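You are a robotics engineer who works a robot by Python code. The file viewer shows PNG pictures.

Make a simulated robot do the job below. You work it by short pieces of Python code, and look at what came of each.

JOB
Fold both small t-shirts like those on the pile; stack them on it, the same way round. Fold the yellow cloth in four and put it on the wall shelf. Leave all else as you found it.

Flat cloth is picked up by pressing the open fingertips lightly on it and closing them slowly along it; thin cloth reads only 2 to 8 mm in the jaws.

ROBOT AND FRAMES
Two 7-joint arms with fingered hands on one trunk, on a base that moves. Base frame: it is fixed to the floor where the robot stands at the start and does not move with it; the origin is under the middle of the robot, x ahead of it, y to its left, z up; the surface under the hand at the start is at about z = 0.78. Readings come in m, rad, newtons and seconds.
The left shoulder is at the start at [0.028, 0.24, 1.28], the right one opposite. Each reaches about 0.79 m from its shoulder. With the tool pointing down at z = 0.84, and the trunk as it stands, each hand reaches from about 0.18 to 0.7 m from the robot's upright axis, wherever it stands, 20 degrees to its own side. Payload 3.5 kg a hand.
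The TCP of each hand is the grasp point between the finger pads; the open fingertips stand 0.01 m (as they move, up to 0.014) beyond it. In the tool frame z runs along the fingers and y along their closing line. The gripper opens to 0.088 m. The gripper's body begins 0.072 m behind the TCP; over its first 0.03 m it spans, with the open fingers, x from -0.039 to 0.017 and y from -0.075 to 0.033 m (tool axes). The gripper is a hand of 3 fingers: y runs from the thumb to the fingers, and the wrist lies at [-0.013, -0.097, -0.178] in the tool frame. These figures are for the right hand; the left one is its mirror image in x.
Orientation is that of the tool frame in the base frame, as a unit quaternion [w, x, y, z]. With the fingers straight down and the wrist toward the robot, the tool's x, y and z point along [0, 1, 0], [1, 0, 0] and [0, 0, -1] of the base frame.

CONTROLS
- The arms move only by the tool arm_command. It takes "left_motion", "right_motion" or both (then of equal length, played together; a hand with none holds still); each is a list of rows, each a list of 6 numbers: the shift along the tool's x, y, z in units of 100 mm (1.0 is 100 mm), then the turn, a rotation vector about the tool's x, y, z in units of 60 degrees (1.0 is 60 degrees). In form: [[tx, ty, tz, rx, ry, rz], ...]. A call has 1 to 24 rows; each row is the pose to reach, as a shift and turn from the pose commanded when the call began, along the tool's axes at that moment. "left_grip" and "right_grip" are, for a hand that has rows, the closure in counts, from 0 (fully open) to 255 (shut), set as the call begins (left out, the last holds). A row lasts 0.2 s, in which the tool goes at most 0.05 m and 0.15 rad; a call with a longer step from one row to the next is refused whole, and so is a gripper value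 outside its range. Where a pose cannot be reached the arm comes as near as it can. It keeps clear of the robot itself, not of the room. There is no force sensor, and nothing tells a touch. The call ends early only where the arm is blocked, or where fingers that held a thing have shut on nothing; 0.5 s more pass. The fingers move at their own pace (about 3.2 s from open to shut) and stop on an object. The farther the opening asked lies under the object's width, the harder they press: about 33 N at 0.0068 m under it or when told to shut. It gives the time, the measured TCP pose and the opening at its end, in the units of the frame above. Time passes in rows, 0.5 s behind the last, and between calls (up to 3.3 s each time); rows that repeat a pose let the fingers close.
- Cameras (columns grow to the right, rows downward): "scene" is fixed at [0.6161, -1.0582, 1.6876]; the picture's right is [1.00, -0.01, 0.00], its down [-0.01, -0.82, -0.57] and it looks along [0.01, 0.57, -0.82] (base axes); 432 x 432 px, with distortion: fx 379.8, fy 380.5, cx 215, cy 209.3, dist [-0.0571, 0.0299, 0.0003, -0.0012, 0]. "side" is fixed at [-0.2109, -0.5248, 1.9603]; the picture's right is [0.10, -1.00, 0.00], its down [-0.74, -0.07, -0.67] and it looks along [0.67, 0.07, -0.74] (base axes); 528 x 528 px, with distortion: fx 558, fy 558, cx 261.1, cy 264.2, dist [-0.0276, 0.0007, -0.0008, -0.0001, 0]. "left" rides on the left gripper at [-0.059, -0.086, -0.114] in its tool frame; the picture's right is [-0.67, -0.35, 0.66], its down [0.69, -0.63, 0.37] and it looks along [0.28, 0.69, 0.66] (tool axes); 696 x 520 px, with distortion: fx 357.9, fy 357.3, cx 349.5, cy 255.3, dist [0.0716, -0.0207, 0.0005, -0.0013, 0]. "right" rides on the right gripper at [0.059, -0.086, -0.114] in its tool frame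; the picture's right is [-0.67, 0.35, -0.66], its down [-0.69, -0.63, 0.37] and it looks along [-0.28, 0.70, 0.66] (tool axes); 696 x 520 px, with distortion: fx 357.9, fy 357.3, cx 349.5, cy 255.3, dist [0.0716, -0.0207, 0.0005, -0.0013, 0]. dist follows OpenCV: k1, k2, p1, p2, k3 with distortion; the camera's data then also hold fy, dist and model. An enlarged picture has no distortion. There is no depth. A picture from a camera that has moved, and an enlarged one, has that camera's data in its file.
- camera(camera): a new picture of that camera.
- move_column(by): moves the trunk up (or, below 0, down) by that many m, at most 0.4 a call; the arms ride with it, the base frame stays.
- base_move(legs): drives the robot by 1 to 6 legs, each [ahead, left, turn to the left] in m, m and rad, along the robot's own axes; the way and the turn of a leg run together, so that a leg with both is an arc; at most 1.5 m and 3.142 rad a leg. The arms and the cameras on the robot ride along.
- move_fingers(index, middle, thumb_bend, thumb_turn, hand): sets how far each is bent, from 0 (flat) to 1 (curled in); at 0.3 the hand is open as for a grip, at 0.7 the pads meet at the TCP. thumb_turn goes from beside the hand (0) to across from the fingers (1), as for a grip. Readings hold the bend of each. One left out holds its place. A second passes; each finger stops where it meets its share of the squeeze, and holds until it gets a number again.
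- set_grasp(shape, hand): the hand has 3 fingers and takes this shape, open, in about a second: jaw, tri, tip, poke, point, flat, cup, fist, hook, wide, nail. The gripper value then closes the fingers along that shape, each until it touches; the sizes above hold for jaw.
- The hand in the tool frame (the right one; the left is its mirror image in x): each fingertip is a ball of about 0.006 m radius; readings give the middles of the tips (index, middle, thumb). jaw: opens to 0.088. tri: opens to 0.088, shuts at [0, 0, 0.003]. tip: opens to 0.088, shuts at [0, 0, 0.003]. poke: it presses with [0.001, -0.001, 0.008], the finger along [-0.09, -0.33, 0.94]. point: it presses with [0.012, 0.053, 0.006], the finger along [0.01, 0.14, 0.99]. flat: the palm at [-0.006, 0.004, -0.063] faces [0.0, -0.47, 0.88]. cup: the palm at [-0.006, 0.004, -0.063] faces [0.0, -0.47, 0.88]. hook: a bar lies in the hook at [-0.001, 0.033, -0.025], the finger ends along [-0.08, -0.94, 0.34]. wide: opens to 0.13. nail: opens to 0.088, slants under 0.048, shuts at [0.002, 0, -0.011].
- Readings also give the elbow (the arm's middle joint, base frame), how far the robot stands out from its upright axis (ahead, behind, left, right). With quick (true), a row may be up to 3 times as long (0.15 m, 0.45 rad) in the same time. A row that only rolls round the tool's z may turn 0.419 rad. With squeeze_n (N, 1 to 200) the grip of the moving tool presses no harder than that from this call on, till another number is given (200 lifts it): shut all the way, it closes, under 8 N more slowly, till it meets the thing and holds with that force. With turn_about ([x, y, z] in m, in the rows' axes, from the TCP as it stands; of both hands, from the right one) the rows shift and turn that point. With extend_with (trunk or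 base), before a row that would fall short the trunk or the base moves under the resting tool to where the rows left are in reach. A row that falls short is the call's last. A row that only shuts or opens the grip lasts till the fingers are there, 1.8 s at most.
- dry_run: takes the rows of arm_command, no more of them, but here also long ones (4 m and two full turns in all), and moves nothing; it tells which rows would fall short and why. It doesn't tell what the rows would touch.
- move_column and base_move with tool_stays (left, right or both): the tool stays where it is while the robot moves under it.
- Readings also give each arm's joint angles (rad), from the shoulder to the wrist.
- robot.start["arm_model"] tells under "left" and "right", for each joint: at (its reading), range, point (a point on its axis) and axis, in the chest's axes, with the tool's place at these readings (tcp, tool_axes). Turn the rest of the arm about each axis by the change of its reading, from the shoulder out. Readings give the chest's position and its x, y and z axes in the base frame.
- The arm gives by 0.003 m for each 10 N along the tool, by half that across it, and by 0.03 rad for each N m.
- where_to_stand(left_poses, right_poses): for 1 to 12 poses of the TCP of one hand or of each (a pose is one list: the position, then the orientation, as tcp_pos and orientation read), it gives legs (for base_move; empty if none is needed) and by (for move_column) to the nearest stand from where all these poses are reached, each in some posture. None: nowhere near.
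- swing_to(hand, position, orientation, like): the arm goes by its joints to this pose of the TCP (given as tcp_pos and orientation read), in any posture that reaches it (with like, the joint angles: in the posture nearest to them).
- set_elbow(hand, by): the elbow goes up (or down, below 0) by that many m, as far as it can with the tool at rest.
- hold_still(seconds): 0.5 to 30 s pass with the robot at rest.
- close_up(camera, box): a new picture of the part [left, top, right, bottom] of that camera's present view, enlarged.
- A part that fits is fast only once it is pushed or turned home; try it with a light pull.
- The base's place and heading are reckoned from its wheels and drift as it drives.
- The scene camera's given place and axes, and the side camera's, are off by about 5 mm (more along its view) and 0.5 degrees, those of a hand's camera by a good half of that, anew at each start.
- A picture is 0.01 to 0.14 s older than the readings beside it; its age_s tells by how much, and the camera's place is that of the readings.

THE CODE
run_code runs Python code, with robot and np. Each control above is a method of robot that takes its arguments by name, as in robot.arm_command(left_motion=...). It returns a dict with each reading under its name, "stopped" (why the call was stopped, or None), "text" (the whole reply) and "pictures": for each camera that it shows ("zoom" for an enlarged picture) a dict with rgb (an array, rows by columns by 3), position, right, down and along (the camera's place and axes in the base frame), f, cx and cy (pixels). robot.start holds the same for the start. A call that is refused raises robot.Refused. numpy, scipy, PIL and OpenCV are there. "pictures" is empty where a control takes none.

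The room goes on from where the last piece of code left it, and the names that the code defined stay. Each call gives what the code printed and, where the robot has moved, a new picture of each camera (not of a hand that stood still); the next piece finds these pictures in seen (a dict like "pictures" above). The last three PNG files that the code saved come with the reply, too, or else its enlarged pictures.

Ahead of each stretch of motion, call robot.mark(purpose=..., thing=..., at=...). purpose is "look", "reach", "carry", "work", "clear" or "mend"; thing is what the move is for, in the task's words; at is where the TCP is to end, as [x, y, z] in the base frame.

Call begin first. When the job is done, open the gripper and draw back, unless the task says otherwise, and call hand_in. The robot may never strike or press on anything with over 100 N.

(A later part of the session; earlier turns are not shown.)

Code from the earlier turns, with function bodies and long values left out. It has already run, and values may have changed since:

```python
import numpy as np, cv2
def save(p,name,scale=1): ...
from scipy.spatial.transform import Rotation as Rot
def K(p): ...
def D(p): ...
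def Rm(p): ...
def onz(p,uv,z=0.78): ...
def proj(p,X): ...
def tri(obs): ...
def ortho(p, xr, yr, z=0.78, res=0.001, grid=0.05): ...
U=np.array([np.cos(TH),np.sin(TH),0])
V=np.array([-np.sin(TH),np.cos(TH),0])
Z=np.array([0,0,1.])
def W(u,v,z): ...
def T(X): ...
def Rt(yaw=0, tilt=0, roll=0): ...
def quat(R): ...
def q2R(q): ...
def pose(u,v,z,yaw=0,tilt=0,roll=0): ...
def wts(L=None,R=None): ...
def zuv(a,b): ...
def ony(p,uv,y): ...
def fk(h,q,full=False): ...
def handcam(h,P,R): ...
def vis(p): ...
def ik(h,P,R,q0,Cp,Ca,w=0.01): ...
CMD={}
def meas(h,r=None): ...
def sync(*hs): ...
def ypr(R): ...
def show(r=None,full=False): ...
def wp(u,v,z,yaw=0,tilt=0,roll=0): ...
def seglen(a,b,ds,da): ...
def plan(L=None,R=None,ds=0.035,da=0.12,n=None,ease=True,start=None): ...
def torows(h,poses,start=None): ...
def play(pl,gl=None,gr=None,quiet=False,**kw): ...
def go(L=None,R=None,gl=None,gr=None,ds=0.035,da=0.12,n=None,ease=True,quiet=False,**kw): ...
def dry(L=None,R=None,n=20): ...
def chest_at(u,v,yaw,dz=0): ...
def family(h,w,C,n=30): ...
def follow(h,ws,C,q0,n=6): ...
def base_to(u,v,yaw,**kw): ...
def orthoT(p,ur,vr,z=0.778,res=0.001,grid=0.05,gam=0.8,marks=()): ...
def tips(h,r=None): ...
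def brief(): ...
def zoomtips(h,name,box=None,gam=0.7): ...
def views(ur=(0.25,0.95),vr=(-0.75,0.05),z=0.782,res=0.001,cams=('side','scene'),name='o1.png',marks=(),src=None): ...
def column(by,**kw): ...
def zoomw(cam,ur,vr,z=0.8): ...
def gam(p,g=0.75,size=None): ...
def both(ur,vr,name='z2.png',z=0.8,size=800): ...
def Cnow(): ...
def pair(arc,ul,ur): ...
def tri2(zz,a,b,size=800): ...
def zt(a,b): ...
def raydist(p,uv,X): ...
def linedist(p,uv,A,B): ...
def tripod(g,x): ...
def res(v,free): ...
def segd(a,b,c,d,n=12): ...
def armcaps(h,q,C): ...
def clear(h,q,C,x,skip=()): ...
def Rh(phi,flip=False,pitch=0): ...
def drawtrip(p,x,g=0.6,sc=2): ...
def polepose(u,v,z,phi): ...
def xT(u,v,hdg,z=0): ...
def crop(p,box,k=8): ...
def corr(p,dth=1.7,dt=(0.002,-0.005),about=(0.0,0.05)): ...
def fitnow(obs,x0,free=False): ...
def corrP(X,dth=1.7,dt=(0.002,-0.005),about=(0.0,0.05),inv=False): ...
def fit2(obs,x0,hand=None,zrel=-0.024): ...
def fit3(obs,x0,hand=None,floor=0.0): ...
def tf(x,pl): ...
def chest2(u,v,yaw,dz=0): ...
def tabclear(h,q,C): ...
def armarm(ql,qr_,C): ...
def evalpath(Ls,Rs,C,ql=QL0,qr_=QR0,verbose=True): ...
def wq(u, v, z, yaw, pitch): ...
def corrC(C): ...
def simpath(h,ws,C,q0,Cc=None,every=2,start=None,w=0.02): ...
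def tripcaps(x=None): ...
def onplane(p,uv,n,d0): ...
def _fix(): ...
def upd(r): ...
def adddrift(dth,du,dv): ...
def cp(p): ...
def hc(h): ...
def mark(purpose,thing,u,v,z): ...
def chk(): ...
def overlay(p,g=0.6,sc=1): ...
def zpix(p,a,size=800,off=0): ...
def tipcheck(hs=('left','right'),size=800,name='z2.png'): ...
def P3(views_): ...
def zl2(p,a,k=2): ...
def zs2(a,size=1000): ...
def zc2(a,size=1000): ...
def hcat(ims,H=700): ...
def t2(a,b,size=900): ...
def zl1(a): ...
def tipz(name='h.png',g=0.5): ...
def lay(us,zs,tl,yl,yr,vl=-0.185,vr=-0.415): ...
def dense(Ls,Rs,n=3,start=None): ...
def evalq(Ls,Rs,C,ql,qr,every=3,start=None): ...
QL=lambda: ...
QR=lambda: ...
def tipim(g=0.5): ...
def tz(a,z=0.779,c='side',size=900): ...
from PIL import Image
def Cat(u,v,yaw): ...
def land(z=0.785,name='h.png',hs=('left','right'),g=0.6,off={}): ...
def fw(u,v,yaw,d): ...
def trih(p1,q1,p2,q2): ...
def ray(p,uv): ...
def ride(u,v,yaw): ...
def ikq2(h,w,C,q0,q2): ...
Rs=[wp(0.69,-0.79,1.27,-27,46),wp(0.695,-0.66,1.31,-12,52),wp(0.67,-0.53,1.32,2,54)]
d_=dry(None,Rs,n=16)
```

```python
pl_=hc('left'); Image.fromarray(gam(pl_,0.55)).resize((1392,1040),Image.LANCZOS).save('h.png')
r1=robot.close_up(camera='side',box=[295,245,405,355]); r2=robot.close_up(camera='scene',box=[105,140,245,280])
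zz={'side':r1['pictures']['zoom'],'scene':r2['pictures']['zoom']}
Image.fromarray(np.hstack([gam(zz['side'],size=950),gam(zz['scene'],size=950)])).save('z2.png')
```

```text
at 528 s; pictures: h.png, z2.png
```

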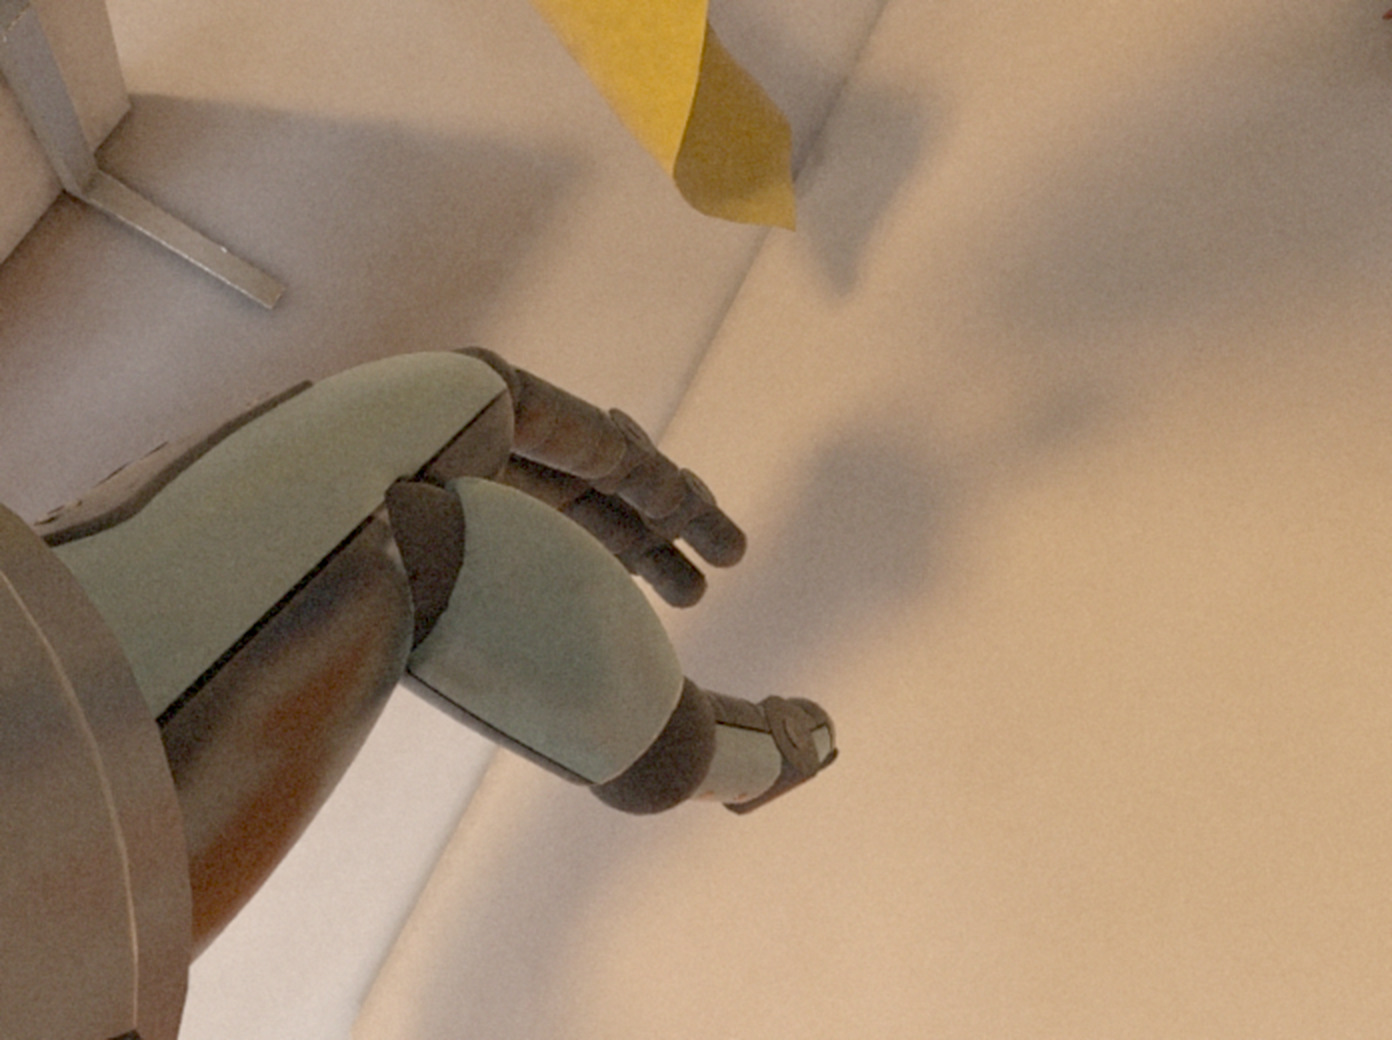

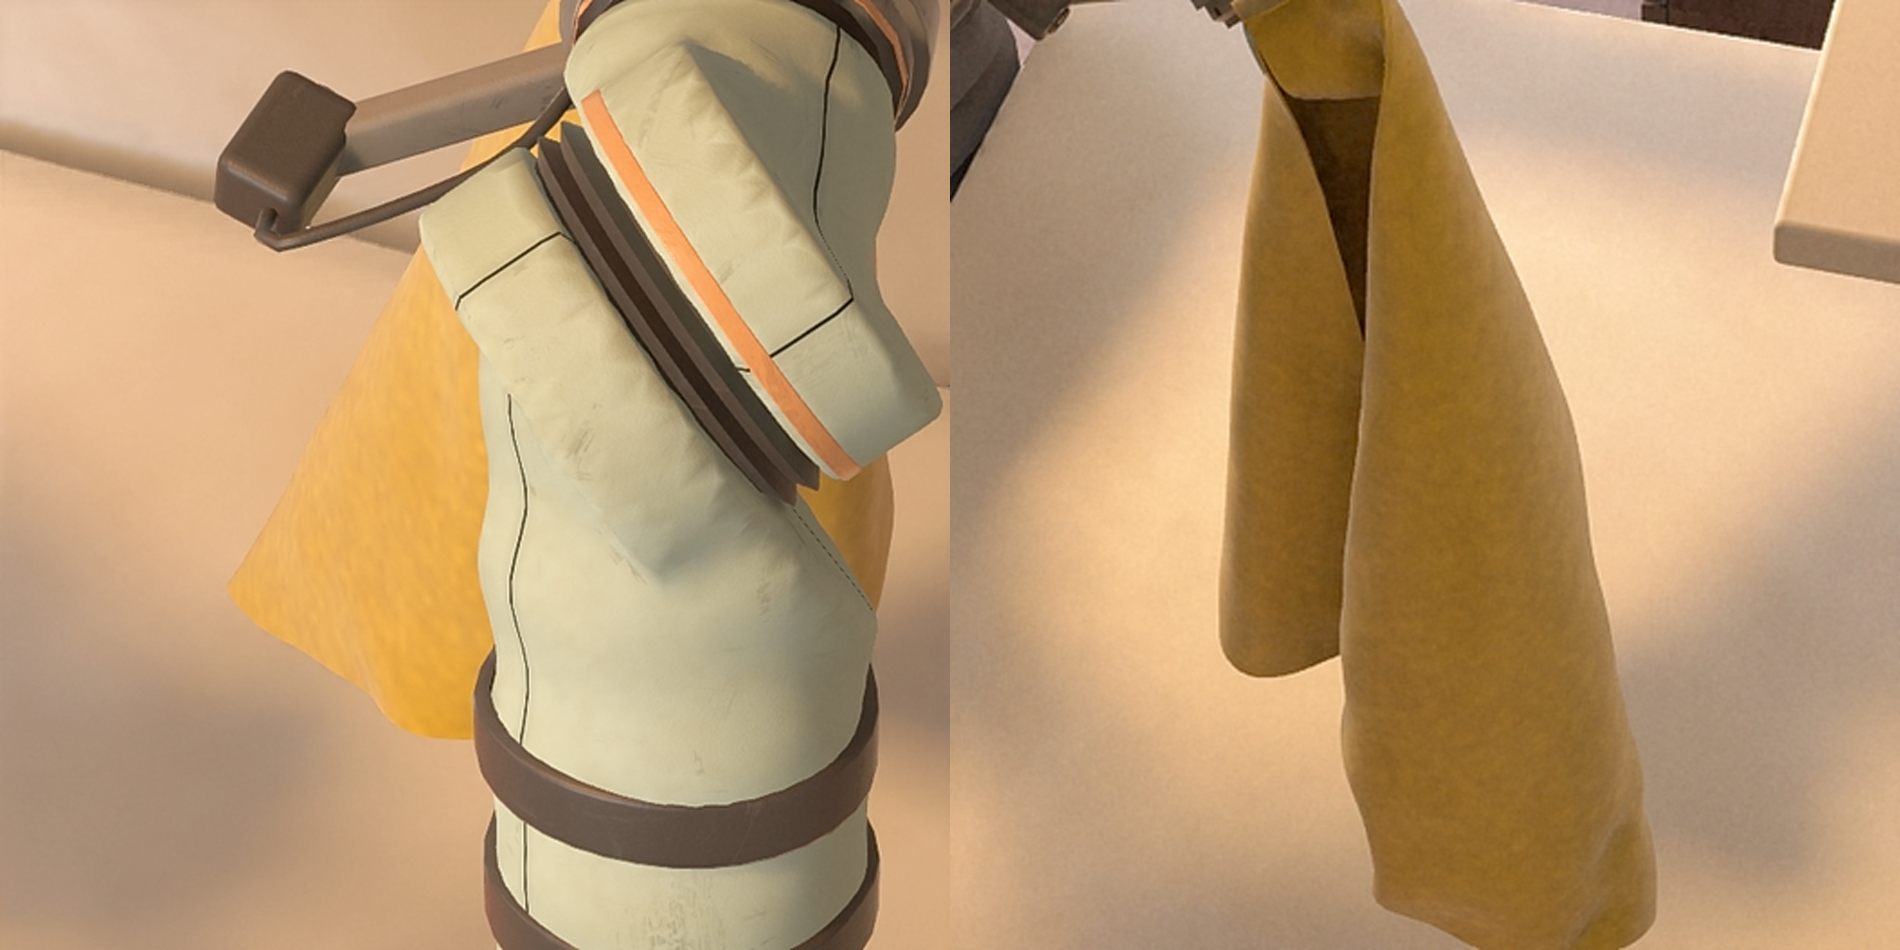

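```python
r2=robot.close_up(camera='scene',box=[110,140,255,285]); sc=r2['pictures']['zoom']; Image.fromarray(gam(sc,size=1000)).save('z2.png')
def zq(p,q,size): n=p['rgb'].shape[0]; return (np.array(q)+.5)*n/size-.5
P0_=CMD['right'][0]
oB,dB=ray(zz['scene'],zq(zz['scene'],(1375-950,900),950))
for z_ in (1.10,1.07,1.04,1.01,0.98):
    X=oB+dB*(z_-0.007-oB[2])/dB[2]; print(z_,T(X).round(3),round(np.linalg.norm(X+[0,0,0.007]-P0_),3))
print('left tip',t2((230,590),(1240,670),950))
oC,dC=ray(pl_,(397,115))
for s in (0.25,0.3,0.33,0.36,0.4): X=oC+dC*s; print(s,T(X).round(3),round(np.linalg.norm(X-P0_),3),(proj(sc,X-[0,0,0.007])[0]*1000/sc['rgb'].shape[0]).round(0))
```

```text
1.1 [ 0.704 -0.634  1.093] 0.246
1.07 [ 0.697 -0.621  1.063] 0.267
1.04 [ 0.69  -0.608  1.033] 0.291
1.01 [ 0.683 -0.595  1.003] 0.317
0.98 [ 0.676 -0.583  0.973] 0.344
left tip ([0.626, -0.483, 1.004], 0.0419)
0.25 [ 0.656 -0.446  0.925] 0.404 [473. 617.]
0.3 [ 0.692 -0.475  0.906] 0.418 [556. 736.]
0.33 [ 0.714 -0.492  0.895] 0.429 [606. 807.]
0.36 [ 0.736 -0.51   0.884] 0.442 [657. 880.]
0.4 [ 0.765 -0.533  0.868] 0.461 [725. 977.]
at 528 s; pictures: z2.png
```

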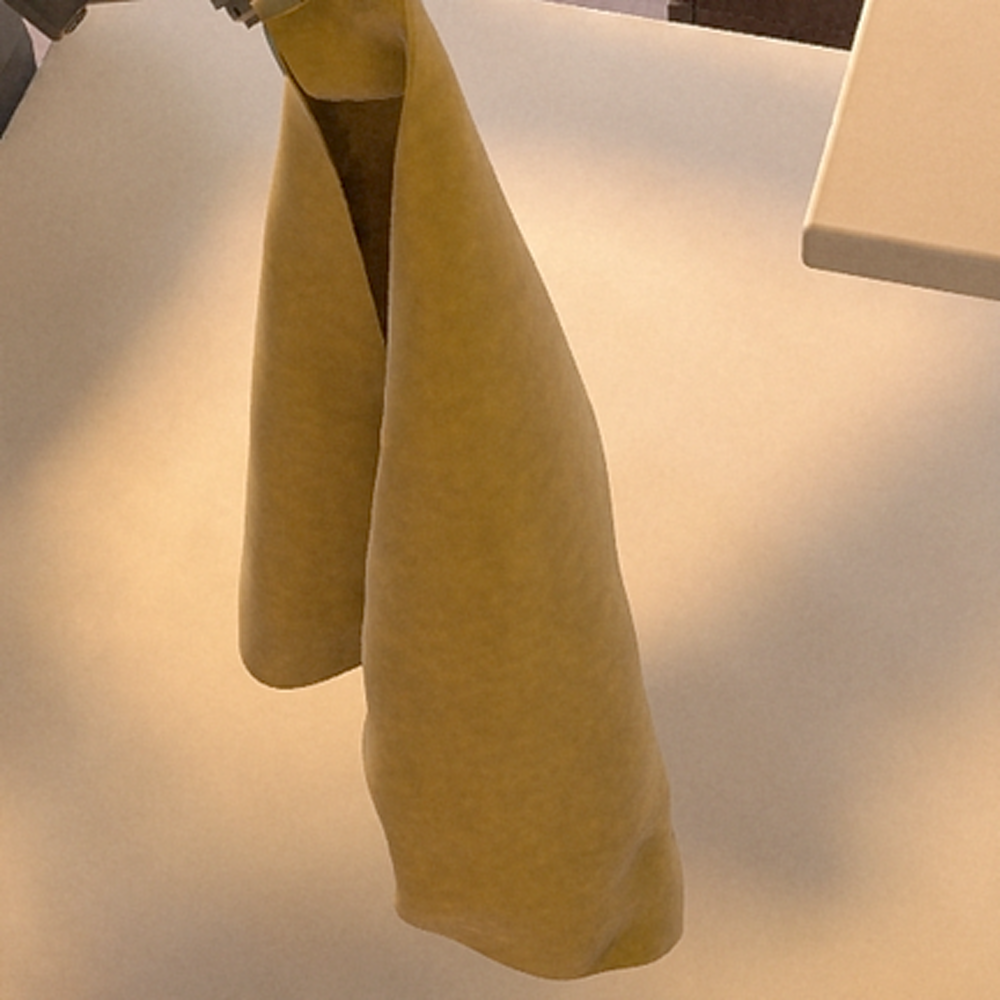

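```python
Mx=np.array([U,V,Z]).T
def wa(u,v,z,psi,th,sgn=-1,spin=0):
    ps,t=np.radians(psi),np.radians(th)
    zt=np.array([np.cos(ps)*np.cos(t),np.sin(ps)*np.cos(t),-np.sin(t)]); yt=sgn*np.array([-np.sin(ps),np.cos(ps),0]); xt=np.cross(yt,zt)
    Rr=Mx@np.array([xt,yt,zt]).T@Rot.from_euler('z',np.radians(spin)).as_matrix()
    return (W(u,v,z),Rr)
print(ypr(wa(0,0,0,0,90)[1]))
for zr,vr,th in [(1.26,-0.33,30),(1.26,-0.28,40)]:
    B=np.array([0.68-0.02,vr-0.082,zr-0.275])
    Ls=[wp(0.55,-0.27,0.95,-55,10),wa(B[0]-0.09,B[1]+0.005,B[2]+0.03,0,th),wa(*(B+[0.012,0,0.01]),0,th),wa(0.62,vr+0.0,zr-0.22,-10,th+15),wp(0.62,-0.14,1.14,-100,5)]
    Rs=[wp(0.68,-0.46,zr+0.03,-10,50),wp(0.68,vr,zr,-25,45),wp(0.68,vr,zr,-25,45),wp(0.67,vr-0.08,zr-0.03,-15,40),wp(0.62,-0.42,1.14,0,25)]
    print(zr,vr,th); _=evalq(Ls,Rs,Cnow(),QL(),QR(),every=2)
```

```text
[-90.  -0.   0.]
1.26 -0.33 30
 L [ 0.55 -0.28  0.95] e0.000 [ 1.9  0.9 -1.4  2.2  1.2 -1.2  1.5] el [0.54 0.11 1.15] tab 0.19 | R [ 0.68 -0.45  1.29] e0.000 [ 1.6  0.5 -0.1  1.8  0.8 -1.9  1. ] el [ 0.43 -0.53  1.07] trip 0.19 tab 0.15 | aa 0.169 palm/fore
 L [ 0.56 -0.32  0.98] e0.000 [ 2.   0.7 -1.5  2.1  1.2 -1.3  1.4] el [0.54 0.04 1.18] tab 0.18 | R [ 0.68 -0.41  1.28] e0.000 [ 1.6  0.4 -0.1  1.8  0.7 -2.1  1.2] el [ 0.44 -0.49  1.07] trip 0.19 tab 0.17 | aa 0.064 palm/fore
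 L [ 0.56 -0.37  1.  ] e0.000 [ 2.1  0.5 -1.5  2.   1.1 -1.4  1.2] el [ 0.53 -0.02  1.2 ] tab 0.18 | R [ 0.68 -0.36  1.27] e0.000 [ 1.7  0.3 -0.2  1.7  0.6 -2.3  1.3] el [ 0.45 -0.44  1.07] trip 0.19 tab 0.20 | aa -0.026 palm/fore
 L [ 0.6  -0.41  1.01] e0.000 [ 2.1  0.4 -1.6  1.8  1.  -1.3  0.9] el [ 0.52 -0.05  1.2 ] tab 0.19 | R [ 0.68 -0.33  1.26] e0.000 [ 1.7  0.2 -0.3  1.7  0.5 -2.3  1.4] el [ 0.45 -0.4   1.07] trip 0.19 tab 0.20 | aa -0.061 palm/fore
 L [ 0.65 -0.38  1.01] e0.000 [ 2.1  0.6 -1.6  1.7  1.  -1.   0.6] el [0.53 0.   1.2 ] tab 0.18 | R [ 0.68 -0.36  1.25] e0.000 [ 1.6  0.2 -0.2  1.8  0.6 -2.3  1.3] el [ 0.45 -0.43  1.06] trip 0.19 tab 0.19 | aa 0.000 fore/fore
 L [ 0.62 -0.29  1.06] e0.000 [ 2.2  1.  -1.5  1.9  1.7 -0.8  0.1] el [0.51 0.11 1.24] tab 0.17 | R [ 0.66 -0.41  1.21] e0.000 [ 1.5  0.3  0.   1.9  0.9 -2.4  1.2] el [ 0.44 -0.46  1.02] trip 0.19 tab 0.14 | aa 0.054 palm/cam
 L [ 0.62 -0.19  1.11] e0.000 [ 2.1  1.2 -1.3  1.7  2.6 -1.2 -0.3] el [0.5  0.18 1.22] tab 0.14 | R [ 0.63 -0.42  1.16] e0.000 [ 1.4  0.1  0.2  2.   1.2 -2.7  1.2] el [ 0.43 -0.44  0.99] trip 0.19 tab 0.14 | aa 0.126 palm/cam
1.26 -0.28 40
 L [ 0.55 -0.27  0.95] e0.000 [ 1.8  0.9 -1.4  2.2  1.2 -1.2  1.5] el [0.54 0.12 1.15] tab 0.19 | R [ 0.68 -0.46  1.29] e0.000 [ 1.5  0.5 -0.1  1.8  0.8 -1.9  1. ] el [ 0.42 -0.53  1.07] trip 0.19 tab 0.15 | aa 0.181 palm/fore
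 L [ 0.56 -0.3   0.97] e0.000 [ 2.   0.8 -1.4  2.1  1.2 -1.3  1.3] el [0.54 0.07 1.18] tab 0.18 | R [ 0.68 -0.4   1.28] e0.000 [ 1.6  0.4 -0.2  1.8  0.7 -2.1  1.2] el [ 0.44 -0.48  1.07] trip 0.19 tab 0.17 | aa 0.077 palm/fore
 L [ 0.56 -0.33  1.  ] e0.000 [ 2.1  0.7 -1.5  2.1  1.2 -1.3  1.1] el [0.54 0.03 1.2 ] tab 0.18 | R [ 0.68 -0.33  1.27] e0.000 [ 1.7  0.2 -0.3  1.7  0.6 -2.3  1.4] el [ 0.45 -0.42  1.08] trip 0.19 tab 0.21 | aa -0.012 palm/fore
 L [ 0.59 -0.36  1.01] e0.000 [ 2.1  0.6 -1.5  2.   1.1 -1.3  0.8] el [0.53 0.01 1.2 ] tab 0.18 | R [ 0.68 -0.28  1.26] e0.000 [ 1.8  0.1 -0.3  1.6  0.5 -2.4  1.5] el [ 0.45 -0.37  1.08] trip 0.19 tab 0.20 | aa -0.059 fore/fore
 L [ 0.66 -0.34  1.  ] e0.000 [ 2.   0.7 -1.6  1.8  1.1 -1.   0.5] el [0.54 0.04 1.19] tab 0.16 | R [ 0.68 -0.3   1.25] e0.000 [ 1.7  0.1 -0.3  1.6  0.5 -2.4  1.4] el [ 0.45 -0.38  1.07] trip 0.19 tab 0.21 | aa -0.008 fore/fore
 L [ 0.62 -0.26  1.05] e0.000 [ 2.1  1.  -1.4  1.9  1.8 -0.9  0. ] el [0.52 0.13 1.21] tab 0.16 | R [ 0.66 -0.37  1.22] e0.000 [ 1.5  0.2 -0.1  1.9  0.8 -2.4  1.2] el [ 0.45 -0.43  1.03] trip 0.19 tab 0.17 | aa 0.046 palm/cam
 L [ 0.62 -0.18  1.11] e0.000 [ 2.   1.2 -1.3  1.7  2.6 -1.3 -0.3] el [0.5  0.18 1.21] tab 0.13 | R [ 0.63 -0.4   1.17] e0.000 [ 1.4  0.1  0.2  2.   1.1 -2.6  1.2] el [ 0.43 -0.42  0.99] trip 0.19 tab 0.15 | aa 0.119 palm/cam
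at 528 s; pictures: none, as the robot has not moved
```

```python
Cn=Cnow()
for q2 in (1.0,1.2):
    q,e,pp=ikq2('right',CMD['right'],Cn,QR(),q2); print(q2,q.round(2),round(e,4),T(pp[3]).round(3),clear('right',q,Cn,None))
    zr,vr,th=1.25,-0.30,35
    B=np.array([0.68-0.02,vr-0.082,zr-0.275])
    Ls=[wp(0.55,-0.25,0.95,-55,10),wa(B[0]-0.08,B[1]+0.005,B[2]+0.03,0,th),wa(*(B+[0.012,0,0.01]),0,th),wa(0.62,vr+0.0,zr-0.22,-10,th+15),wp(0.62,-0.14,1.14,-100,5)]
    Rs=[wp(0.68,-0.44,zr+0.03,-10,50),wp(0.68,vr,zr,-25,45),wp(0.68,vr,zr,-25,45),wp(0.67,vr-0.08,zr-0.03,-15,40),wp(0.62,-0.42,1.14,0,25)]
    _=evalq(Ls,Rs,Cnow(),QL(),q,every=2)
```

```text
1.0 [ 1.49  1.   -0.12  1.68  1.21 -1.38  0.8 ] 0.0 [ 0.347 -0.635  1.101] (np.float64(0.189), 'upper5')
 L [ 0.55 -0.25  0.95] e0.000 [ 1.8  1.  -1.4  2.3  1.2 -1.1  1.5] el [0.54 0.14 1.15] tab 0.20 | R [ 0.68 -0.44  1.28] e0.000 [ 1.6  0.8 -0.3  1.8  1.  -1.8  1.3] el [ 0.4  -0.58  1.1 ] trip 0.19 tab 0.17 | aa 0.198 fore/cam
 L [ 0.56 -0.3   0.97] e0.000 [ 2.   0.8 -1.5  2.2  1.2 -1.3  1.3] el [0.54 0.07 1.18] tab 0.19 | R [ 0.68 -0.39  1.27] e0.000 [ 1.7  0.6 -0.4  1.8  0.9 -2.1  1.5] el [ 0.42 -0.53  1.11] trip 0.19 tab 0.18 | aa 0.122 palm/fore
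 L [ 0.57 -0.34  0.99] e0.000 [ 2.1  0.7 -1.5  2.   1.1 -1.3  1.1] el [0.54 0.02 1.19] tab 0.18 | R [ 0.68 -0.34  1.26] e0.000 [ 1.7  0.4 -0.5  1.7  0.9 -2.3  1.6] el [ 0.44 -0.48  1.11] trip 0.19 tab 0.21 | aa 0.039 palm/fore
 L [ 0.6  -0.38  1.  ] e0.000 [ 2.1  0.5 -1.6  1.9  1.  -1.3  0.9] el [ 0.53 -0.02  1.2 ] tab 0.18 | R [ 0.68 -0.3   1.25] e0.000 [ 1.8  0.3 -0.5  1.6  0.8 -2.5  1.8] el [ 0.45 -0.43  1.11] trip 0.19 tab 0.20 | aa -0.019 fore/fore
 L [ 0.65 -0.35  1.  ] e0.000 [ 2.1  0.7 -1.6  1.8  1.  -1.   0.6] el [0.54 0.03 1.19] tab 0.17 | R [ 0.68 -0.33  1.24] e0.000 [ 1.7  0.4 -0.5  1.7  0.9 -2.4  1.7] el [ 0.45 -0.46  1.09] trip 0.19 tab 0.20 | aa 0.024 fore/fore
 L [ 0.62 -0.27  1.05] e0.000 [ 2.1  1.  -1.5  1.9  1.8 -0.8  0. ] el [0.52 0.13 1.22] tab 0.16 | R [ 0.66 -0.39  1.2 ] e0.000 [ 1.5  0.5 -0.3  1.9  1.1 -2.3  1.5] el [ 0.43 -0.52  1.06] trip 0.19 tab 0.14 | aa 0.051 palm/cam
 L [ 0.62 -0.18  1.11] e0.000 [ 2.1  1.2 -1.3  1.7  2.6 -1.2 -0.3] el [0.5  0.18 1.22] tab 0.14 | R [ 0.63 -0.41  1.16] e0.000 [ 1.4  0.6 -0.2  2.   1.4 -2.4  1.5] el [ 0.41 -0.55  1.03] trip 0.19 tab 0.10 | aa 0.124 palm/cam
1.2 [ 1.56  1.2  -0.36  1.68  1.25 -1.18  0.88] 0.0 [ 0.309 -0.659  1.135] (np.float64(0.179), 'fore6')
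 L [ 0.55 -0.25  0.95] e0.000 [ 1.8  1.  -1.4  2.3  1.2 -1.1  1.5] el [0.54 0.14 1.15] tab 0.20 | R [ 0.68 -0.44  1.28] e0.000 [ 1.7  1.  -0.6  1.8  1.  -1.7  1.4] el [ 0.37 -0.61  1.14] trip 0.19 tab 0.20 | aa 0.198 fore/cam
 L [ 0.56 -0.3   0.97] e0.000 [ 2.   0.8 -1.5  2.2  1.2 -1.3  1.3] el [0.54 0.07 1.18] tab 0.19 | R [ 0.68 -0.39  1.27] e0.000 [ 1.8  0.8 -0.6  1.8  1.  -2.   1.6] el [ 0.4  -0.57  1.15] trip 0.19 tab 0.22 | aa 0.123 fore/cam
 L [ 0.57 -0.34  0.99] e0.000 [ 2.1  0.7 -1.5  2.   1.1 -1.3  1.1] el [0.54 0.02 1.19] tab 0.18 | R [ 0.68 -0.34  1.26] e0.000 [ 1.9  0.6 -0.7  1.7  1.1 -2.3  1.8] el [ 0.43 -0.51  1.15] trip 0.19 tab 0.21 | aa 0.058 fore/fore
 L [ 0.6  -0.38  1.  ] e0.000 [ 2.1  0.5 -1.6  1.9  1.  -1.3  0.9] el [ 0.53 -0.02  1.2 ] tab 0.18 | R [ 0.68 -0.3   1.25] e0.000 [ 1.9  0.5 -0.7  1.6  1.1 -2.5  2. ] el [ 0.44 -0.46  1.15] trip 0.19 tab 0.20 | aa 0.014 fore/fore
 L [ 0.65 -0.35  1.  ] e0.000 [ 2.1  0.7 -1.6  1.8  1.  -1.   0.6] el [0.54 0.03 1.19] tab 0.17 | R [ 0.68 -0.33  1.24] e0.000 [ 1.8  0.6 -0.7  1.7  1.1 -2.4  1.9] el [ 0.43 -0.5   1.14] trip 0.19 tab 0.20 | aa 0.046 fore/fore
 L [ 0.62 -0.27  1.05] e0.000 [ 2.1  1.  -1.5  1.9  1.8 -0.8  0. ] el [0.52 0.13 1.22] tab 0.16 | R [ 0.66 -0.39  1.2 ] e0.000 [ 1.6  0.8 -0.5  1.9  1.2 -2.2  1.7] el [ 0.4  -0.57  1.11] trip 0.19 tab 0.18 | aa 0.051 palm/cam
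 L [ 0.62 -0.18  1.11] e0.000 [ 2.1  1.2 -1.3  1.7  2.6 -1.2 -0.3] el [0.5  0.18 1.22] tab 0.14 | R [ 0.63 -0.41  1.16] e0.000 [ 1.5  0.9 -0.4  2.   1.4 -2.1  1.6] el [ 0.37 -0.61  1.08] trip 0.19 tab 0.15 | aa 0.124 palm/cam
at 528 s; pictures: none, as the robot has not moved
```

```python
Ls=[wp(0.61,-0.12,0.90,-45,10),wp(0.63,-0.02,0.89,-50,10),wp(0.63,-0.02,0.89,-50,10),wp(0.63,-0.03,0.89,-50,10),wp(0.64,-0.07,0.89,-50,10),wp(0.65,-0.13,0.89,-48,10)]
Rs=[wp(0.675,-0.38,1.28,22,48),wp(0.68,-0.18,1.235,42,42),wp(0.655,-0.235,1.16,42,38),wp(0.60,-0.345,1.04,42,30),wp(0.55,-0.445,0.93,42,22),wp(0.52,-0.51,0.86,42,16)]
_=evalq(Ls,Rs,Cnow(),QL(),QR(),every=2); print(dry(Ls,Rs,n=24)[:300])
pS=robot.camera(camera='side')['pictures']['side']; pC=robot.camera(camera='scene')['pictures']['scene']
print('glass rim',P3([(pS,(12,257)),(pC,(242,38))]),'bottle cap',P3([(pS,(39,177)),(pC,(294,15))]))
```

```text
L [ 0.6  -0.21  0.91] e0.000 [ 1.7  1.1 -1.5  2.2  1.1 -1.2  1.7] el [0.53 0.16 1.13] tab 0.19 | R [ 0.67 -0.45  1.3 ] e0.000 [ 1.5  0.6  0.1  1.7  1.2 -1.7  0.7] el [ 0.41 -0.56  1.06] trip 0.19 tab 0.14 | aa 0.278 cam/upper
 L [ 0.61 -0.12  0.9 ] e0.000 [ 1.6  1.4 -1.5  2.3  1.  -0.9  1.3] el [0.47 0.25 1.14] tab 0.19 | R [ 0.68 -0.37  1.28] e0.000 [ 1.5  0.5  0.   1.7  1.3 -1.7  0.7] el [ 0.42 -0.53  1.06] trip 0.19 tab 0.14 | aa 0.316 palm/fing
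 L [ 0.62 -0.07  0.89] e0.000 [ 1.6  1.6 -1.6  2.3  1.1 -0.6  1. ] el [0.44 0.28 1.15] tab 0.19 | R [ 0.68 -0.27  1.26] e0.000 [ 1.6  0.4 -0.1  1.7  1.3 -1.6  0.7] el [ 0.44 -0.48  1.06] trip 0.19 tab 0.16 | aa 0.270 palm/fing
 L [ 0.63 -0.02  0.89] e0.000 [ 1.6  1.7 -1.7  2.2  1.3 -0.4  0.6] el [0.41 0.3  1.16] tab 0.19 | R [ 0.68 -0.19  1.23] e0.000 [ 1.6  0.2 -0.2  1.6  1.3 -1.5  0.6] el [ 0.45 -0.44  1.05] trip 0.19 tab 0.18 | aa 0.226 palm/fing
 L [ 0.63 -0.02  0.89] e0.000 [ 1.6  1.7 -1.7  2.2  1.3 -0.4  0.6] el [0.41 0.3  1.16] tab 0.19 | R [ 0.65 -0.25  1.15] e0.000 [ 1.4  0.4 -0.2  1.8  1.4 -1.6  0.6] el [ 0.42 -0.49  0.99] trip 0.19 tab 0.10 | aa 0.208 palm/fing
 L [ 0.63 -0.03  0.89] e0.000 [ 1.6  1.7 -1.6  2.2  1.3 -0.5  0.7] el [0.41 0.3  1.16] tab 0.18 | R [ 0.62 -0.31  1.08] e0.000 [ 1.1  0.5 -0.1  2.   1.5 -1.7  0.6] el [ 0.37 -0.54  0.94] trip 0.19 tab 0.03 | aa 0.227 palm/fing
 L [ 0.63 -0.04  0.89] e0.000 [ 1.6  1.6 -1.6  2.2  1.2 -0.5  0.8] el [0.43 0.29 1.15] tab 0.18 | R [ 0.58 -0.38  1.  ] e0.000 [ 0.8  0.6 -0.   2.1  1.7 -1.7  0.4] el [ 0.31 -0.58  0.89] trip 0.19 tab -0.01 | aa 0.265 palm/fing
 L [ 0.64 -0.07  0.89] e0.000 [ 1.6  1.5 -1.6  2.2  1.2 -0.6  0.9] el [0.45 0.28 1.15] tab 0.17 | R [ 0.55 -0.44  0.93] e0.000 [ 0.6  0.6  0.1  2.1  1.8 -1.7  0.2] el [ 0.24 -0.6   0.86] trip 0.17 tab 0.02 | aa 0.307 fing/fing
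 L [ 0.65 -0.13  0.89] e0.000 [ 1.6  1.3 -1.5  2.1  1.1 -0.7  1.1] el [0.49 0.23 1.13] tab 0.15 | R [ 0.52 -0.51  0.86] e0.000 [ 0.4  0.6  0.2  2.   1.8 -1.8 -0. ] el [ 0.18 -0.6   0.85] trip 0.11 tab 0.02 | aa 0.323 fing/fing
every row is in reach
left fingertips at the last pose, as now bent (base frame): [[0.607, -0.305, 0.89], [0.62, -0.298, 0.89], [0.589, -0.26, 0.883]]
right fingertips at the last pose, as now bent (base frame): [[0.381, -0.609, 0.856], [0.388, -0.624, 0.856], [0.385, -0.617, 0.857]]
glass rim (array([0.65 , 0.393, 0.9  ]), array([0.0125, 0.0125])) bottle cap (array([0.828, 0.382, 1.024]), array([0.0028, 0.0028]))
at 528 s; pictures: scene, side
```

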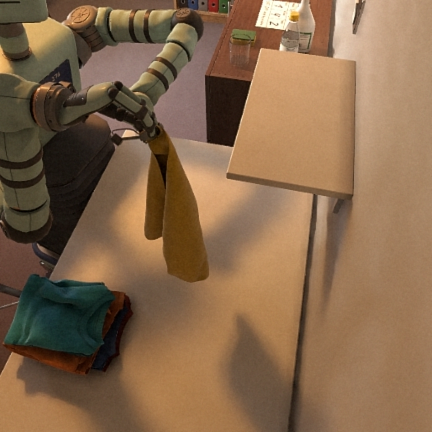

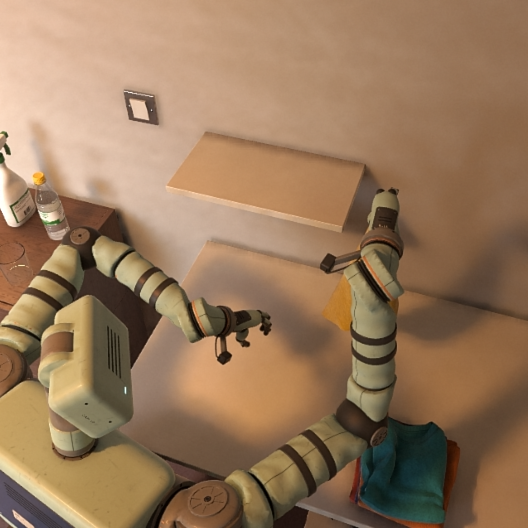

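```python
def tabclear(h,q,C):
    m=9
    for k,(a,b,r) in armcaps(h,q,C).items():
        if k in('fing','palm'): continue
        for s_ in np.linspace(0,1,8):
            u,v,z=T(a+(b-a)*s_)
            m=min(m,np.linalg.norm([max(0.33-u,0),max(v+0.02,0),max(z-0.781,0)])-r, np.linalg.norm([max(0.345-u,u-0.57,0),max(v+0.59,-0.795-v,0),max(z-0.893,0)])-r,
                  np.linalg.norm([max(0.766-u,0),max(v+0.039,-0.445-v,0),max(z-1.16,1.13-z,0)])-r)
    return m
for dz in (0.0,0.04):
    C2=chest2(0.101,-0.154,-12.7,dz); print(T(C2[0]).round(3))
    ql,e,pp=ik('left',*CMD['left'],QL(),*C2,w=0.02); qr,e,pp=ik('right',*CMD['right'],QR(),*C2,w=0.02)
    _=evalq(Ls,Rs,C2,ql,qr,every=3)
```

```text
[ 0.114 -0.155  1.143]
 L [ 0.61 -0.16  0.91] e0.000 [ 1.6  1.1 -1.6  2.1  0.8 -0.9  1.6] el [0.5  0.2  1.17] tab 0.19 | R [ 0.67 -0.41  1.29] e0.000 [ 1.3  0.5  0.   1.8  1.2 -1.5  0.6] el [ 0.38 -0.54  1.07] trip 0.15 tab 0.13 | aa 0.317 palm/fing
 L [ 0.62 -0.07  0.89] e0.000 [ 1.5  1.4 -1.8  2.1  0.7 -0.5  1.2] el [0.45 0.27 1.19] tab 0.19 | R [ 0.68 -0.27  1.26] e0.000 [ 1.3  0.3 -0.1  1.7  1.2 -1.5  0.5] el [ 0.4  -0.48  1.07] trip 0.15 tab 0.15 | aa 0.270 palm/fing
 L [ 0.63 -0.02  0.89] e0.000 [ 1.6  1.5 -1.9  2.1  0.8 -0.3  1. ] el [0.43 0.28 1.21] tab 0.19 | R [ 0.66 -0.22  1.19] e0.000 [ 1.3  0.3 -0.2  1.7  1.3 -1.4  0.4] el [ 0.39 -0.46  1.04] trip 0.15 tab 0.13 | aa 0.212 palm/fing
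 L [ 0.63 -0.03  0.89] e0.000 [ 1.6  1.5 -1.9  2.1  0.8 -0.3  1. ] el [0.43 0.28 1.21] tab 0.18 | R [ 0.62 -0.31  1.08] e0.000 [ 0.9  0.4 -0.2  1.9  1.4 -1.5  0.3] el [ 0.32 -0.53  0.96] trip 0.15 tab 0.04 | aa 0.227 palm/fing
 L [ 0.64 -0.06  0.89] e0.000 [ 1.6  1.4 -1.8  2.   0.8 -0.4  1.1] el [0.45 0.26 1.2 ] tab 0.17 | R [ 0.57 -0.41  0.97] e0.000 [ 0.6  0.6 -0.   2.   1.6 -1.5  0.1] el [ 0.23 -0.57  0.92] trip 0.15 tab 0.04 | aa 0.286 palm/fing
 L [ 0.65 -0.13  0.89] e0.000 [ 1.6  1.2 -1.7  2.   0.8 -0.6  1.3] el [0.49 0.21 1.18] tab 0.15 | R [ 0.52 -0.51  0.86] e0.000 [ 0.3  0.6  0.1  1.8  1.7 -1.5 -0.3] el [ 0.15 -0.58  0.91] trip 0.11 tab 0.02 | aa 0.323 fing/fing
[ 0.105 -0.153  1.183]
 L [ 0.61 -0.16  0.91] e0.000 [ 1.5  1.  -1.7  2.   0.6 -0.8  1.7] el [0.49 0.19 1.2 ] tab 0.19 | R [ 0.67 -0.41  1.29] e0.000 [ 1.1  0.5  0.   1.8  1.1 -1.4  0.5] el [ 0.35 -0.54  1.08] trip 0.14 tab 0.14 | aa 0.317 palm/fing
 L [ 0.62 -0.07  0.89] e0.000 [ 1.4  1.3 -1.8  2.   0.5 -0.4  1.4] el [0.45 0.25 1.22] tab 0.19 | R [ 0.68 -0.27  1.26] e0.000 [ 1.2  0.3 -0.2  1.7  1.2 -1.4  0.5] el [ 0.38 -0.48  1.08] trip 0.14 tab 0.16 | aa 0.270 palm/fing
 L [ 0.63 -0.02  0.89] e0.000 [ 1.5  1.4 -1.9  2.   0.5 -0.2  1.3] el [0.43 0.27 1.23] tab 0.19 | R [ 0.66 -0.22  1.19] e0.000 [ 1.1  0.2 -0.3  1.7  1.2 -1.3  0.4] el [ 0.37 -0.46  1.05] trip 0.14 tab 0.15 | aa 0.212 palm/fing
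 L [ 0.63 -0.03  0.89] e0.000 [ 1.5  1.4 -1.9  2.   0.5 -0.3  1.3] el [0.44 0.27 1.23] tab 0.18 | R [ 0.62 -0.31  1.08] e0.000 [ 0.8  0.4 -0.2  1.9  1.4 -1.4  0.2] el [ 0.29 -0.53  0.99] trip 0.14 tab 0.07 | aa 0.227 palm/fing
 L [ 0.64 -0.06  0.89] e0.000 [ 1.5  1.3 -1.9  1.9  0.5 -0.3  1.3] el [0.45 0.25 1.22] tab 0.17 | R [ 0.57 -0.41  0.97] e0.000 [ 0.5  0.6 -0.1  1.9  1.6 -1.4 -0.1] el [ 0.2  -0.57  0.95] trip 0.13 tab 0.07 | aa 0.286 palm/fing
 L [ 0.65 -0.13  0.89] e0.000 [ 1.5  1.1 -1.8  1.9  0.6 -0.5  1.4] el [0.49 0.2  1.21] tab 0.15 | R [ 0.52 -0.51  0.86] e0.000 [ 0.3  0.6  0.   1.7  1.7 -1.4 -0.4] el [ 0.14 -0.58  0.95] trip 0.11 tab 0.03 | aa 0.323 fing/fing
at 528 s; pictures: none, as the robot has not moved
```

```python
r=column(0.07,tool_stays='both'); chk()
Ls=[wp(0.61,-0.12,0.90,-45,10),wp(0.63,-0.01,0.89,-50,10)]
Rs=[wp(0.675,-0.37,1.29,22,48),wp(0.68,-0.16,1.25,42,42)]
_=evalq(Ls,Rs,Cnow(),QL(),QR(),every=2)
mark('carry','yellow cloth',0.52,-0.47,0.87)
r=go(Ls,Rs,ds=0.025); brief(); chk()
zz=both((0.50,0.86),(-0.36,0.02),z=1.0,size=950)
```

```text
t 529.5 stopped: None
  left uvz [ 0.598  -0.3146  0.9241] ypr [-34.7  11.8   0.1] w 0.0374 cmd-meas [0. 0. 0.] elbow [0.52 0.04 1.17] q [1.64, 0.6, -1.57, 1.83, 0.96, -1.28, 1.91]
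  right uvz [ 0.6732 -0.5287  1.3168] ypr [ 1.9 53.7 -0.1] w 0.0 cmd-meas [0. 0. 0.] elbow [ 0.35 -0.57  1.08] q [1.22, 0.61, 0.14, 1.74, 0.99, -1.46, 0.56]
  base [ 0.101 -0.154] -12.7 chest [ 0.114 -0.16   1.156] out [0.66, 0.26, 0.35, 0.42] trunk [-0.233, 0.221]
trip R (np.float64(0.148), 'upper5') L (np.float64(0.565), 'cam5') tab 0.187 0.132 aa (np.float64(0.21345838080305746), 'cam/upper')
 L [ 0.61 -0.18  0.91] e0.000 [ 1.5  1.  -1.6  2.1  0.8 -0.9  1.7] el [0.5  0.18 1.18] tab 0.19 | R [ 0.67 -0.42  1.3 ] e0.000 [ 1.2  0.5  0.   1.8  1.1 -1.5  0.6] el [ 0.38 -0.54  1.08] trip 0.15 tab 0.13 | aa 0.313 fore/cam
 L [ 0.62 -0.08  0.9 ] e0.000 [ 1.5  1.3 -1.7  2.1  0.7 -0.6  1.4] el [0.45 0.25 1.2 ] tab 0.19 | R [ 0.68 -0.29  1.28] e0.000 [ 1.3  0.4 -0.1  1.7  1.2 -1.5  0.6] el [ 0.4  -0.49  1.08] trip 0.15 tab 0.15 | aa 0.289 palm/fing
 L [ 0.63 -0.01  0.89] e0.000 [ 1.6  1.5 -2.   2.   0.7 -0.2  1.1] el [0.42 0.28 1.22] tab 0.19 | R [ 0.68 -0.16  1.25] e0.000 [ 1.4  0.1 -0.2  1.5  1.1 -1.4  0.5] el [ 0.41 -0.42  1.09] trip 0.15 tab 0.20 | aa 0.237 palm/fing
t 534.3 stopped: None
  left uvz [ 0.6283 -0.0096  0.8901] ypr [-49.8  10.1   0. ] w 0.0374 cmd-meas [ 0.0017 -0.0004 -0.0001] elbow [0.42 0.28 1.22] q [1.55, 1.51, -1.9, 2.05, 0.74, -0.23, 1.01]
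  right uvz [ 0.6781 -0.1598  1.2506] ypr [42.5 42.  -0.2] w 0.0 cmd-meas [ 0.0019 -0.0002 -0.0006] elbow [ 0.41 -0.44  1.11] q [1.44, 0.23, -0.33, 1.54, 1.18, -1.29, 0.52]
  base [ 0.101 -0.154] -12.7 chest [ 0.113 -0.157  1.156] out [0.59, 0.26, 0.58, 0.3] trunk [-0.233, 0.221]
l z 0.8901 d 0.0001 w 0.0374 tips [[0.0244, 0.003], [0.0241, 0.0036], [-0.0244, 0.0024]] | r z 1.2506 d 0.0006 w 0.0000 tips [[0.0036, 0.0026], [0.0012, 0.0028], [0.0027, 0.0019]]
trip R (np.float64(0.151), 'upper5') L (np.float64(0.581), 'upper5') tab 0.189 0.203 aa (np.float64(0.23726361080162886), 'palm/fing')
at 536 s; pictures: scene, right, left, side, z2.png
```

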